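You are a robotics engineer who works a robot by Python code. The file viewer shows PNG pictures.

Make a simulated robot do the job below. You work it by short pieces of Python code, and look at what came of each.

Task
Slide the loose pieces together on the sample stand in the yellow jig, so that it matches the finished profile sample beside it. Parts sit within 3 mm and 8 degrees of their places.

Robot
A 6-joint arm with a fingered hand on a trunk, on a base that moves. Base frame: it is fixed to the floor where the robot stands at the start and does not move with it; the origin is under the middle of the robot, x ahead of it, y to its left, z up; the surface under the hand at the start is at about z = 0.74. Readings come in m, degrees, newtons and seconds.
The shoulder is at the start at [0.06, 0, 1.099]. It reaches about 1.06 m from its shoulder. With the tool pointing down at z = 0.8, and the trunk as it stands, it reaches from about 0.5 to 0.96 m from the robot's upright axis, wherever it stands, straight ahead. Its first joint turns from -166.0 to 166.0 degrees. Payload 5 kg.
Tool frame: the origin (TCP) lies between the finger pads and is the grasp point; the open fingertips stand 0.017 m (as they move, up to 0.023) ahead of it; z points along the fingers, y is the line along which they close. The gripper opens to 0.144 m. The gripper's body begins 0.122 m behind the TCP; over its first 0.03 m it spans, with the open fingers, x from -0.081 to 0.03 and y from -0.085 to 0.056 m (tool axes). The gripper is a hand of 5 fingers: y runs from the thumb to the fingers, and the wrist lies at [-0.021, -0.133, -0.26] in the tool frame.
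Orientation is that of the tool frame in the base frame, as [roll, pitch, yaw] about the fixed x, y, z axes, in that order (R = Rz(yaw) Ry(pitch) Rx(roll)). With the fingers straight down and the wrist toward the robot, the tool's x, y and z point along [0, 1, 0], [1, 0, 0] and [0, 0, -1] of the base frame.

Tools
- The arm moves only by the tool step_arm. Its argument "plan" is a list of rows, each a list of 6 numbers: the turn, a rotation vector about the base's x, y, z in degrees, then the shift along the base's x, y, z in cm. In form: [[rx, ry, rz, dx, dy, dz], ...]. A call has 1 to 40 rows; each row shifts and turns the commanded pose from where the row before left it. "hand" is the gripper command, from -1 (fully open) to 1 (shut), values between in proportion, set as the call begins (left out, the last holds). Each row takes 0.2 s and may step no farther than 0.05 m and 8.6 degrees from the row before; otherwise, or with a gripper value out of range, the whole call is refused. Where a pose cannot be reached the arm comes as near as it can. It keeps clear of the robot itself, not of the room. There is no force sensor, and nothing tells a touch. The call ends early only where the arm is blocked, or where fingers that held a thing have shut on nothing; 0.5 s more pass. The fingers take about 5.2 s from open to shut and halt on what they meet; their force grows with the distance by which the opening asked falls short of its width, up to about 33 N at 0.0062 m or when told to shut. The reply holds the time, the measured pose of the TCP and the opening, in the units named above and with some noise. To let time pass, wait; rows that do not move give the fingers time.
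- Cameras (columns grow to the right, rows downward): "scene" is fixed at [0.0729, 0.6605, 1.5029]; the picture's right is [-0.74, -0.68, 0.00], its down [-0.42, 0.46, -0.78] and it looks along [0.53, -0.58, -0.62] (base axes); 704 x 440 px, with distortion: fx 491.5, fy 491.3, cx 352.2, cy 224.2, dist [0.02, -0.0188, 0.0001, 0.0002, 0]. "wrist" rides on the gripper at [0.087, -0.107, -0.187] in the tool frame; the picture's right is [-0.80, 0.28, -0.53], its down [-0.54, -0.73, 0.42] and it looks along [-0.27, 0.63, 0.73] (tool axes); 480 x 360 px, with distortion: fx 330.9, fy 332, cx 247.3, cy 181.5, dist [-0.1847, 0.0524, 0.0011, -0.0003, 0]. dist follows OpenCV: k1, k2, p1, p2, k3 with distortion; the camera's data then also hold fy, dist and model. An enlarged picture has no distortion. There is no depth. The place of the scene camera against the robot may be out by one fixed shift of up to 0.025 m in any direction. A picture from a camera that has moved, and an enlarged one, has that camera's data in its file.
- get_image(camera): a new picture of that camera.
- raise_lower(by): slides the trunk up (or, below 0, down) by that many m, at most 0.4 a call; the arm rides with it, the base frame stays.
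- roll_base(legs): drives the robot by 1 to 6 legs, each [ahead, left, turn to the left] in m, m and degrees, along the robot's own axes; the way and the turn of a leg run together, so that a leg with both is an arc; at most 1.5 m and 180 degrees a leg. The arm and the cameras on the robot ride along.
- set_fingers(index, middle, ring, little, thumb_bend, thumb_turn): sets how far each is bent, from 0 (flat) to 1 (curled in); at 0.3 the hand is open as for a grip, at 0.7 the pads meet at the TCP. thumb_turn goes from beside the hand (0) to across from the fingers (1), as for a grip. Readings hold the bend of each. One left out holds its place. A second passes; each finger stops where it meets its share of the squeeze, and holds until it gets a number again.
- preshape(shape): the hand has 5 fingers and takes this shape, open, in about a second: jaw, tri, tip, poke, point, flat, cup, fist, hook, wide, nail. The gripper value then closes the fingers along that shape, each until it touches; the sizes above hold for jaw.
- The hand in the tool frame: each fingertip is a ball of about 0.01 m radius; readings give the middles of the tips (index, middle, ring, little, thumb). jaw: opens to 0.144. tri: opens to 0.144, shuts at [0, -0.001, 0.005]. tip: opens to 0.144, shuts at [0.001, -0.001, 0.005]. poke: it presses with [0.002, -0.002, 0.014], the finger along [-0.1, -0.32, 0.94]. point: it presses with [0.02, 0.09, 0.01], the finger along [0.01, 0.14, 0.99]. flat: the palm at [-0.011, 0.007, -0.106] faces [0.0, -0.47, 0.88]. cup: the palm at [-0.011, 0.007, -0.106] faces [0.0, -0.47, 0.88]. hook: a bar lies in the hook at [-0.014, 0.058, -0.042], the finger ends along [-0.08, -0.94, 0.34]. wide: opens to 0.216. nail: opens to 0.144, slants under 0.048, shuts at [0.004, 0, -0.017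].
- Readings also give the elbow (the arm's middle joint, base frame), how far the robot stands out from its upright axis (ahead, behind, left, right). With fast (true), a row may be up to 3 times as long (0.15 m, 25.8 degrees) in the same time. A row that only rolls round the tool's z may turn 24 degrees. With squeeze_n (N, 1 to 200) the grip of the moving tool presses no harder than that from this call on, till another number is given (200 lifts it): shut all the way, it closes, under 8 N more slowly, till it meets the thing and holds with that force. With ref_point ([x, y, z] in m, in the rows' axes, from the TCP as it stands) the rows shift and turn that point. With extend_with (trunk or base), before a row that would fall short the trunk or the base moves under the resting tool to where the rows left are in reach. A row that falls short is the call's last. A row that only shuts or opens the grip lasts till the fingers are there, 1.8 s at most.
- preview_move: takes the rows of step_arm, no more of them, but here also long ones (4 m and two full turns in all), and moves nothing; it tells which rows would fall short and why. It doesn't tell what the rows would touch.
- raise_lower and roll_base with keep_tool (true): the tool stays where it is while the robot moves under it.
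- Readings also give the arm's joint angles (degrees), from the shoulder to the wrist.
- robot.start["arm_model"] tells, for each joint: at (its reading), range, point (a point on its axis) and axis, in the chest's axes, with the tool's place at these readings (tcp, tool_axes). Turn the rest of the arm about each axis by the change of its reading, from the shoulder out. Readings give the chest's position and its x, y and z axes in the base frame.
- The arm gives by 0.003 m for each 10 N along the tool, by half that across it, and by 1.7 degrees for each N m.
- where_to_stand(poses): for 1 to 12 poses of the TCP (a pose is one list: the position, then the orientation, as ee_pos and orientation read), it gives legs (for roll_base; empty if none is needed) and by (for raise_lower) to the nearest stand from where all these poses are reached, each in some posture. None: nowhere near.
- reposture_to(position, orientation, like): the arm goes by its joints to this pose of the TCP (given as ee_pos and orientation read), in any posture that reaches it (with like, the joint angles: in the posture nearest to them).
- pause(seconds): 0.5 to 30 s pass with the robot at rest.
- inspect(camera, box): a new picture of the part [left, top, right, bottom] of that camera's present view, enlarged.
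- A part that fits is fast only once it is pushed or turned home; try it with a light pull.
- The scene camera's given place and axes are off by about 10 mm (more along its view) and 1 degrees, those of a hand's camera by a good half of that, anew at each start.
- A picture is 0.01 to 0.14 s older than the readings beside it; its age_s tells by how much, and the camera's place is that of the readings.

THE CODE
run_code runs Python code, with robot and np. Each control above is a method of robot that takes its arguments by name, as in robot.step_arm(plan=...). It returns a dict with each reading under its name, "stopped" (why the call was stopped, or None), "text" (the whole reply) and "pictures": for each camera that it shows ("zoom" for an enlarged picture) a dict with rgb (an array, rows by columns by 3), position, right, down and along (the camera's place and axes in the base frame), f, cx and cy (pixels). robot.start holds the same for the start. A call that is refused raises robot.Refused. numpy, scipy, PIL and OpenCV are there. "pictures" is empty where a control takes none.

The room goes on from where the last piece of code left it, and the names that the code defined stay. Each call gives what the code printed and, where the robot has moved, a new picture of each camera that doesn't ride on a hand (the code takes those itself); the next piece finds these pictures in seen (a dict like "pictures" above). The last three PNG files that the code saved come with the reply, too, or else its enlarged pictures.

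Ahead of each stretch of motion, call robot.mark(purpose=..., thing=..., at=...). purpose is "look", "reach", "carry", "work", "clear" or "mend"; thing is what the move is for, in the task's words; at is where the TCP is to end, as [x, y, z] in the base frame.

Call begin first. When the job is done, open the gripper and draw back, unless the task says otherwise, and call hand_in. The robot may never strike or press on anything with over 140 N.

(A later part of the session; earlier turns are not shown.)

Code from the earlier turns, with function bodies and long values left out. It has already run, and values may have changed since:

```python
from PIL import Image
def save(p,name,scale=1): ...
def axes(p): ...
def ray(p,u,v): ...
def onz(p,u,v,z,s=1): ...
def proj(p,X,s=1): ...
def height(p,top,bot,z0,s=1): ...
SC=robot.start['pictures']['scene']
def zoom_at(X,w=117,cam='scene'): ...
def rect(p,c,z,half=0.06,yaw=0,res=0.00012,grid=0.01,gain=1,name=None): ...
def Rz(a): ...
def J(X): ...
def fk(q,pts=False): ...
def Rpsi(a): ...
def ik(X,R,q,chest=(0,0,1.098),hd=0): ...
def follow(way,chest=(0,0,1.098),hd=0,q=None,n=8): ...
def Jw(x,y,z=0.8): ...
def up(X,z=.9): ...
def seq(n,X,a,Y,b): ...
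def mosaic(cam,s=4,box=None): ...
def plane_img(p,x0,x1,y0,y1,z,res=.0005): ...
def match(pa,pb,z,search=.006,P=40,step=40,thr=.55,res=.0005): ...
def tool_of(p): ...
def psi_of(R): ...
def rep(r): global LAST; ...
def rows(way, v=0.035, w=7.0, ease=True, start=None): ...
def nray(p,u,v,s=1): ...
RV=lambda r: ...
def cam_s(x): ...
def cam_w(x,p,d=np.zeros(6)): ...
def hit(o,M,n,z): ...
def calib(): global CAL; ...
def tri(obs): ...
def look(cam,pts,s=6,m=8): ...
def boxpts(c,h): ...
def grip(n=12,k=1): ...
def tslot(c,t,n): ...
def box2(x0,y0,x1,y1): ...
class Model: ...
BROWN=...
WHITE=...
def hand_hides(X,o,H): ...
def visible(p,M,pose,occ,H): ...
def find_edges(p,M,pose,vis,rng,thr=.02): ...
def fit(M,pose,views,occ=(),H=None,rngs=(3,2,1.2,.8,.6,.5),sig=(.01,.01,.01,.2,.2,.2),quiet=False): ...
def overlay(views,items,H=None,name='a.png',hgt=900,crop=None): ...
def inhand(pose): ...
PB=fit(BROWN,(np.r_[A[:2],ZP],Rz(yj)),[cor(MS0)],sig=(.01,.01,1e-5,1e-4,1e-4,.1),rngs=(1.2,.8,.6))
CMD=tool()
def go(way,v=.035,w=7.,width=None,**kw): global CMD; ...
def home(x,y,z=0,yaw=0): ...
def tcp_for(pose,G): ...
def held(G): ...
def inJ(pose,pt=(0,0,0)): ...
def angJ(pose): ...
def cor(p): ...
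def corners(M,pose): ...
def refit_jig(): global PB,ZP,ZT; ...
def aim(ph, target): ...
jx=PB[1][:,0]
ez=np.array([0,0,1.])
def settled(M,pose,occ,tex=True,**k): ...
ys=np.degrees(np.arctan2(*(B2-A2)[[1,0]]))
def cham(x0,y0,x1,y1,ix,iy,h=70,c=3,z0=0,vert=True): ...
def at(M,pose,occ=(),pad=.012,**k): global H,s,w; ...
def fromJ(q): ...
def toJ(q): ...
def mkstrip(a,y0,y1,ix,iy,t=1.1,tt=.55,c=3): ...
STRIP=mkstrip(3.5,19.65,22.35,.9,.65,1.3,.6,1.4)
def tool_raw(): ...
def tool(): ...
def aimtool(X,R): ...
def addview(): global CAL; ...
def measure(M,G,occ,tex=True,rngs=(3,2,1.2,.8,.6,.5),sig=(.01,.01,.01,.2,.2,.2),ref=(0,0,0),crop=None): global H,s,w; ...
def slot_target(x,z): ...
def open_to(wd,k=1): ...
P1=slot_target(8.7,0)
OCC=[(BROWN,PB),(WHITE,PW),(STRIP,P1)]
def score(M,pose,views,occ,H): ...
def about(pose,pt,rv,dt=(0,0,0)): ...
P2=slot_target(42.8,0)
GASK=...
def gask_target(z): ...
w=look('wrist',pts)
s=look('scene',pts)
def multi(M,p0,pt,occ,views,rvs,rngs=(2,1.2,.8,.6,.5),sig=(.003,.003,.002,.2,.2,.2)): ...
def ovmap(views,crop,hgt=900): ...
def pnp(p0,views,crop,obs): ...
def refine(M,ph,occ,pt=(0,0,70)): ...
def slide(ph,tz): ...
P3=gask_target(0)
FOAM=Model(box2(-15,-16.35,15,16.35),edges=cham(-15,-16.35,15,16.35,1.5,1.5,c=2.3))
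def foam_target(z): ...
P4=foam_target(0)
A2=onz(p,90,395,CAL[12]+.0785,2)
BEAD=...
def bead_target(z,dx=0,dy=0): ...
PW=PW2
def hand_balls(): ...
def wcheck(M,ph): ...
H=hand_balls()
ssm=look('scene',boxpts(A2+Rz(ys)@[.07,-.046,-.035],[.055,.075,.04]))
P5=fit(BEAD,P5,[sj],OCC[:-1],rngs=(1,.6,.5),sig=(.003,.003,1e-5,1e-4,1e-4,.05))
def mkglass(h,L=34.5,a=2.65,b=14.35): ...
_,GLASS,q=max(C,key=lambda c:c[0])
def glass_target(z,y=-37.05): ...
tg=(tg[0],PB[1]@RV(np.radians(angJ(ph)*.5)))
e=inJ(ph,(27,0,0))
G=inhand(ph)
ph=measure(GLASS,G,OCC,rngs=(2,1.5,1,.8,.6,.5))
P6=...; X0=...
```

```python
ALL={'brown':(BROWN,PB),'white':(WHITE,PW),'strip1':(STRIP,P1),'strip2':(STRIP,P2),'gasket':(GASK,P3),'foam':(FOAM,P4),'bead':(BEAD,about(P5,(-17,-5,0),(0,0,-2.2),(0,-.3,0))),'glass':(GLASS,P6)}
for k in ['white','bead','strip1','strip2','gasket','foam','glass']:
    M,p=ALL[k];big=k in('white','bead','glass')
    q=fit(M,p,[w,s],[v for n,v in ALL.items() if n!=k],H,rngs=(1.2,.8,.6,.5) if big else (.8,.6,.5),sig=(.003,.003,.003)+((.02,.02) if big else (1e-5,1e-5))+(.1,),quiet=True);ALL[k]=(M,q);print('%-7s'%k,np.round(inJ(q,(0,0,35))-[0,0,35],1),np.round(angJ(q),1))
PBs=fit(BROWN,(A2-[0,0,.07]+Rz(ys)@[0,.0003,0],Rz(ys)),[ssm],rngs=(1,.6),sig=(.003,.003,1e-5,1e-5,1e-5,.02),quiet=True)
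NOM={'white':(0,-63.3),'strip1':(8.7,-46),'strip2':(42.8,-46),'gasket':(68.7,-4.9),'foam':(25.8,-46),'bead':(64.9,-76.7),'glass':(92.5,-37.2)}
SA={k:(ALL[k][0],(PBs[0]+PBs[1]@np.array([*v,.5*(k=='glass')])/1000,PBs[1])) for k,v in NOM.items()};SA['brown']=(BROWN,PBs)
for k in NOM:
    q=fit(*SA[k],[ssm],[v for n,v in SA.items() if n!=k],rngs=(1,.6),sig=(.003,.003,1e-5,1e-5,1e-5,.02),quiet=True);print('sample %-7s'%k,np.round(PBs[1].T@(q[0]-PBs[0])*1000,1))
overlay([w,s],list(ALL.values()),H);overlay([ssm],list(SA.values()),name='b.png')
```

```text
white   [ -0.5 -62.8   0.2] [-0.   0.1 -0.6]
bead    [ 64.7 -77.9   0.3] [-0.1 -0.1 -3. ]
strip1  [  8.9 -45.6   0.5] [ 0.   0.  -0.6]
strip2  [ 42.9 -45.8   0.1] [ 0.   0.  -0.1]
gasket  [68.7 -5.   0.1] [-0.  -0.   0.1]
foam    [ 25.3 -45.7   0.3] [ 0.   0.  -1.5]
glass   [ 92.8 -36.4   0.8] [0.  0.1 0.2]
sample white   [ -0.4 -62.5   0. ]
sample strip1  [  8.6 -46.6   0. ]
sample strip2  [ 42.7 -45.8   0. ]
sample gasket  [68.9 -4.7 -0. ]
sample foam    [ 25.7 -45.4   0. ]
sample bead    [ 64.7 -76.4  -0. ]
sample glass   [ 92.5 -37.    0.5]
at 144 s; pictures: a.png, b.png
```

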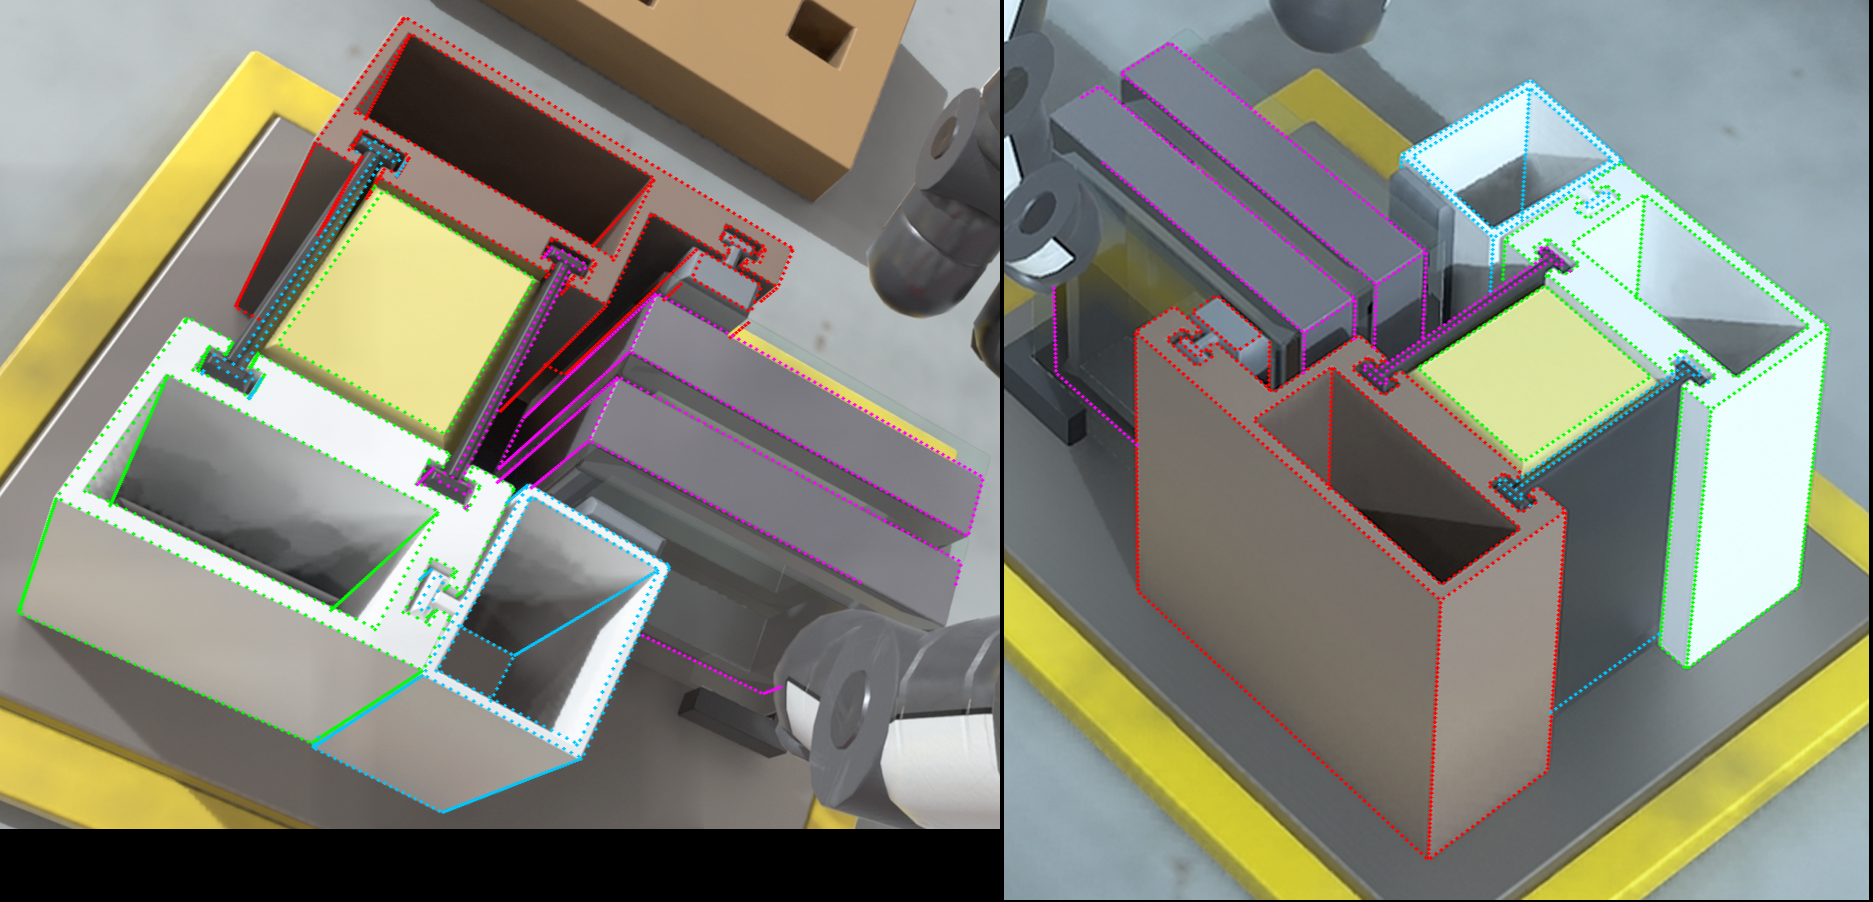

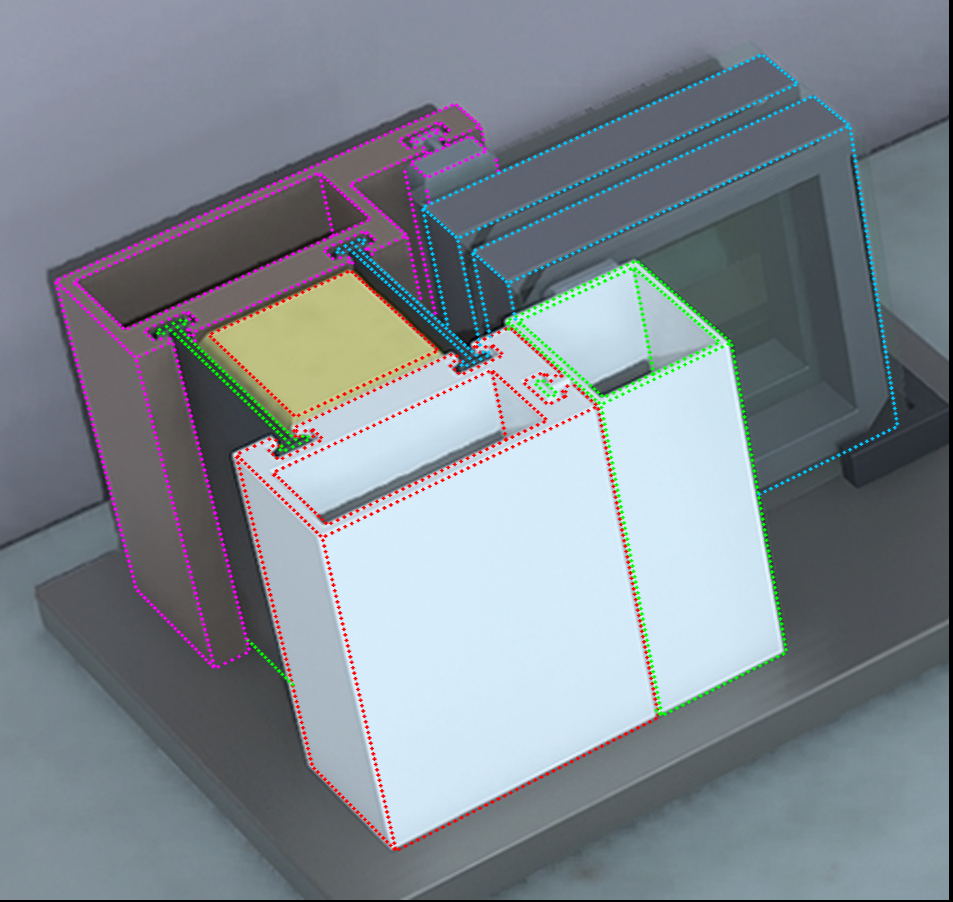

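```python
X0,R0=CMD;Xe=X0+[.03,-.08,.14]
robot.mark(purpose='clear',thing='profile sample',at=list(Xe))
go([(X0+[.005,0,.04],None),(Xe,None)],v=.014,width=.144)
sj=look('scene',boxpts(home(65,-45,35)[0],[.09,.07,.04]));save(sj,'a.png',1.3)
d=np.abs(robot.get_image(camera='scene')['pictures']['scene']['rgb'].astype(int)-SC['rgb']).astype(np.uint8);Image.fromarray(d).resize((1408,880)).save('b.png')
for k in['bead','glass']:
    q=fit(*ALL[k],[sj],[v for n,v in ALL.items() if n!=k],rngs=(1,.6),sig=(.003,.003,1e-5,1e-5,1e-5,.05),quiet=True);print(k,inJ(q),angJ(q))
```

```text
t 147.6 stop None ee [0.5734, 0.0936, 0.9782] [179.5, -0.4, 171.7] cam-tcp [0.5726 0.0917 0.9776] psi 81.81 z [-0.0083  0.01   -0.9999] w 0.1373 
 bend [0.3, 0.3, 0.95, 0.96, 0.33, 0.97] tips [[11.7, 82.0, 4.9], [-11.8, 81.4, 4.0], [-34.8, -10.2, -79.7], [-52.2, -11.3, -88.1], [0.0, -82.9, 3.3]] q [0.6, 4.7, 0.0, 103.5, 15.1, 84.7, -119.7]
 err mm [-1.6383  0.7952  1.9542] deg [-0.5832 -0.3956 -0.1537]
bead [ 64.8553 -77.7738   0.2904] [-0.0727 -0.1364 -3.823 ]
glass [ 92.9455 -36.2488   0.759 ] [ 0.0292  0.1001 -0.1267]
at 150 s; pictures: scene, a.png, b.png
```

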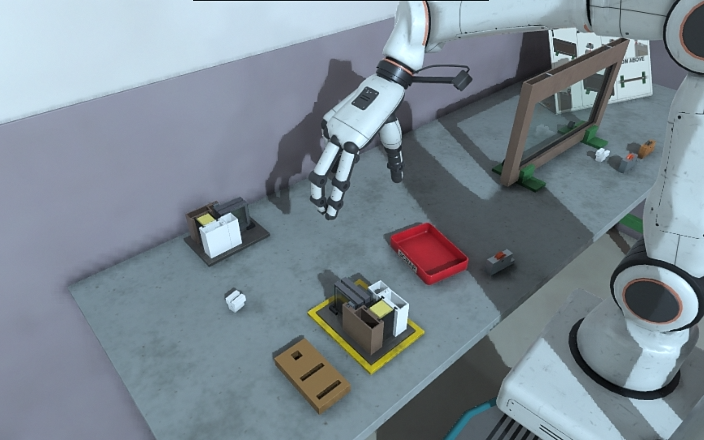

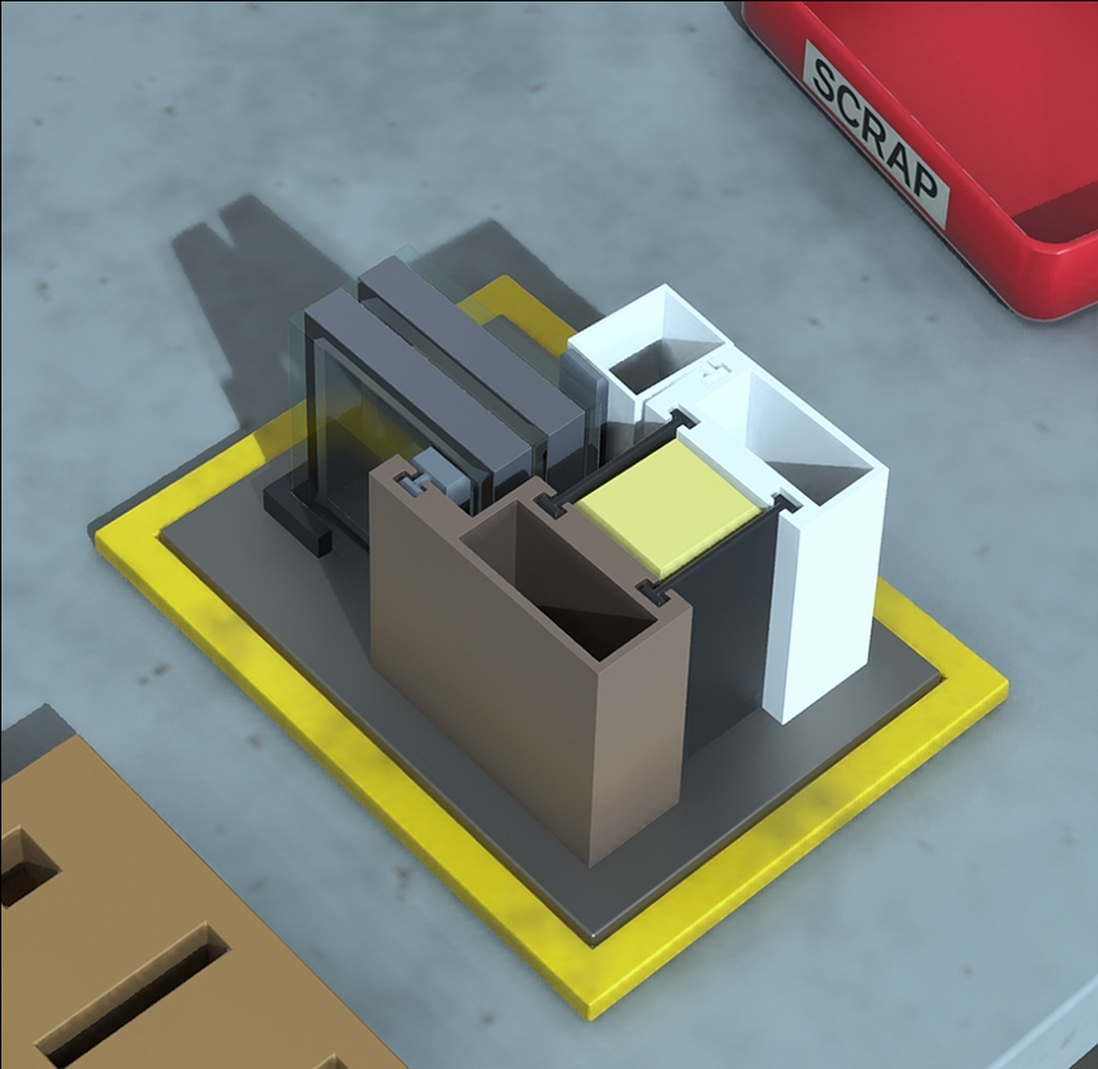

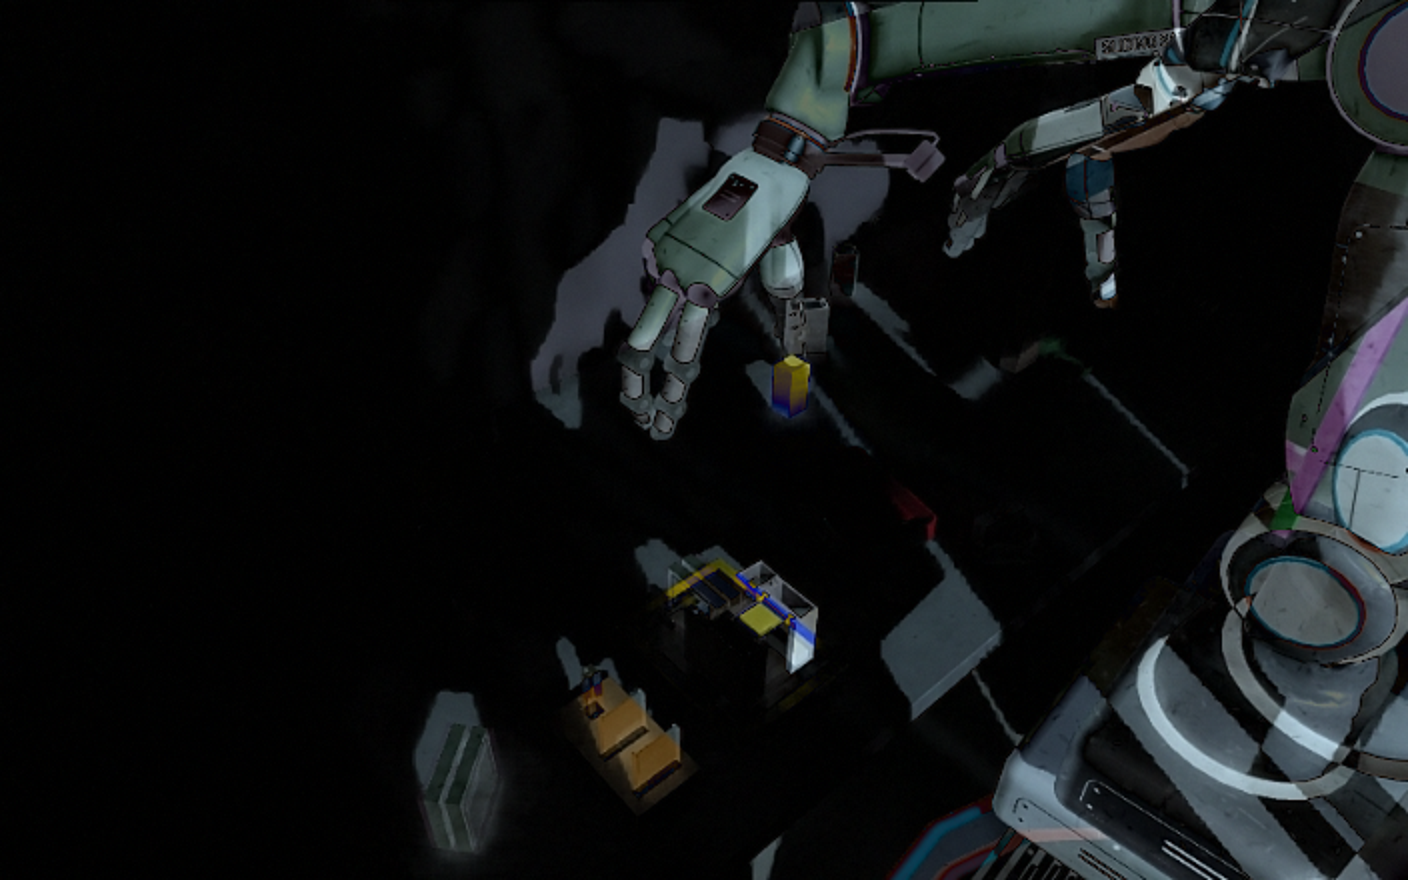

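Request:
hand_in()

```text
Handed in.
```

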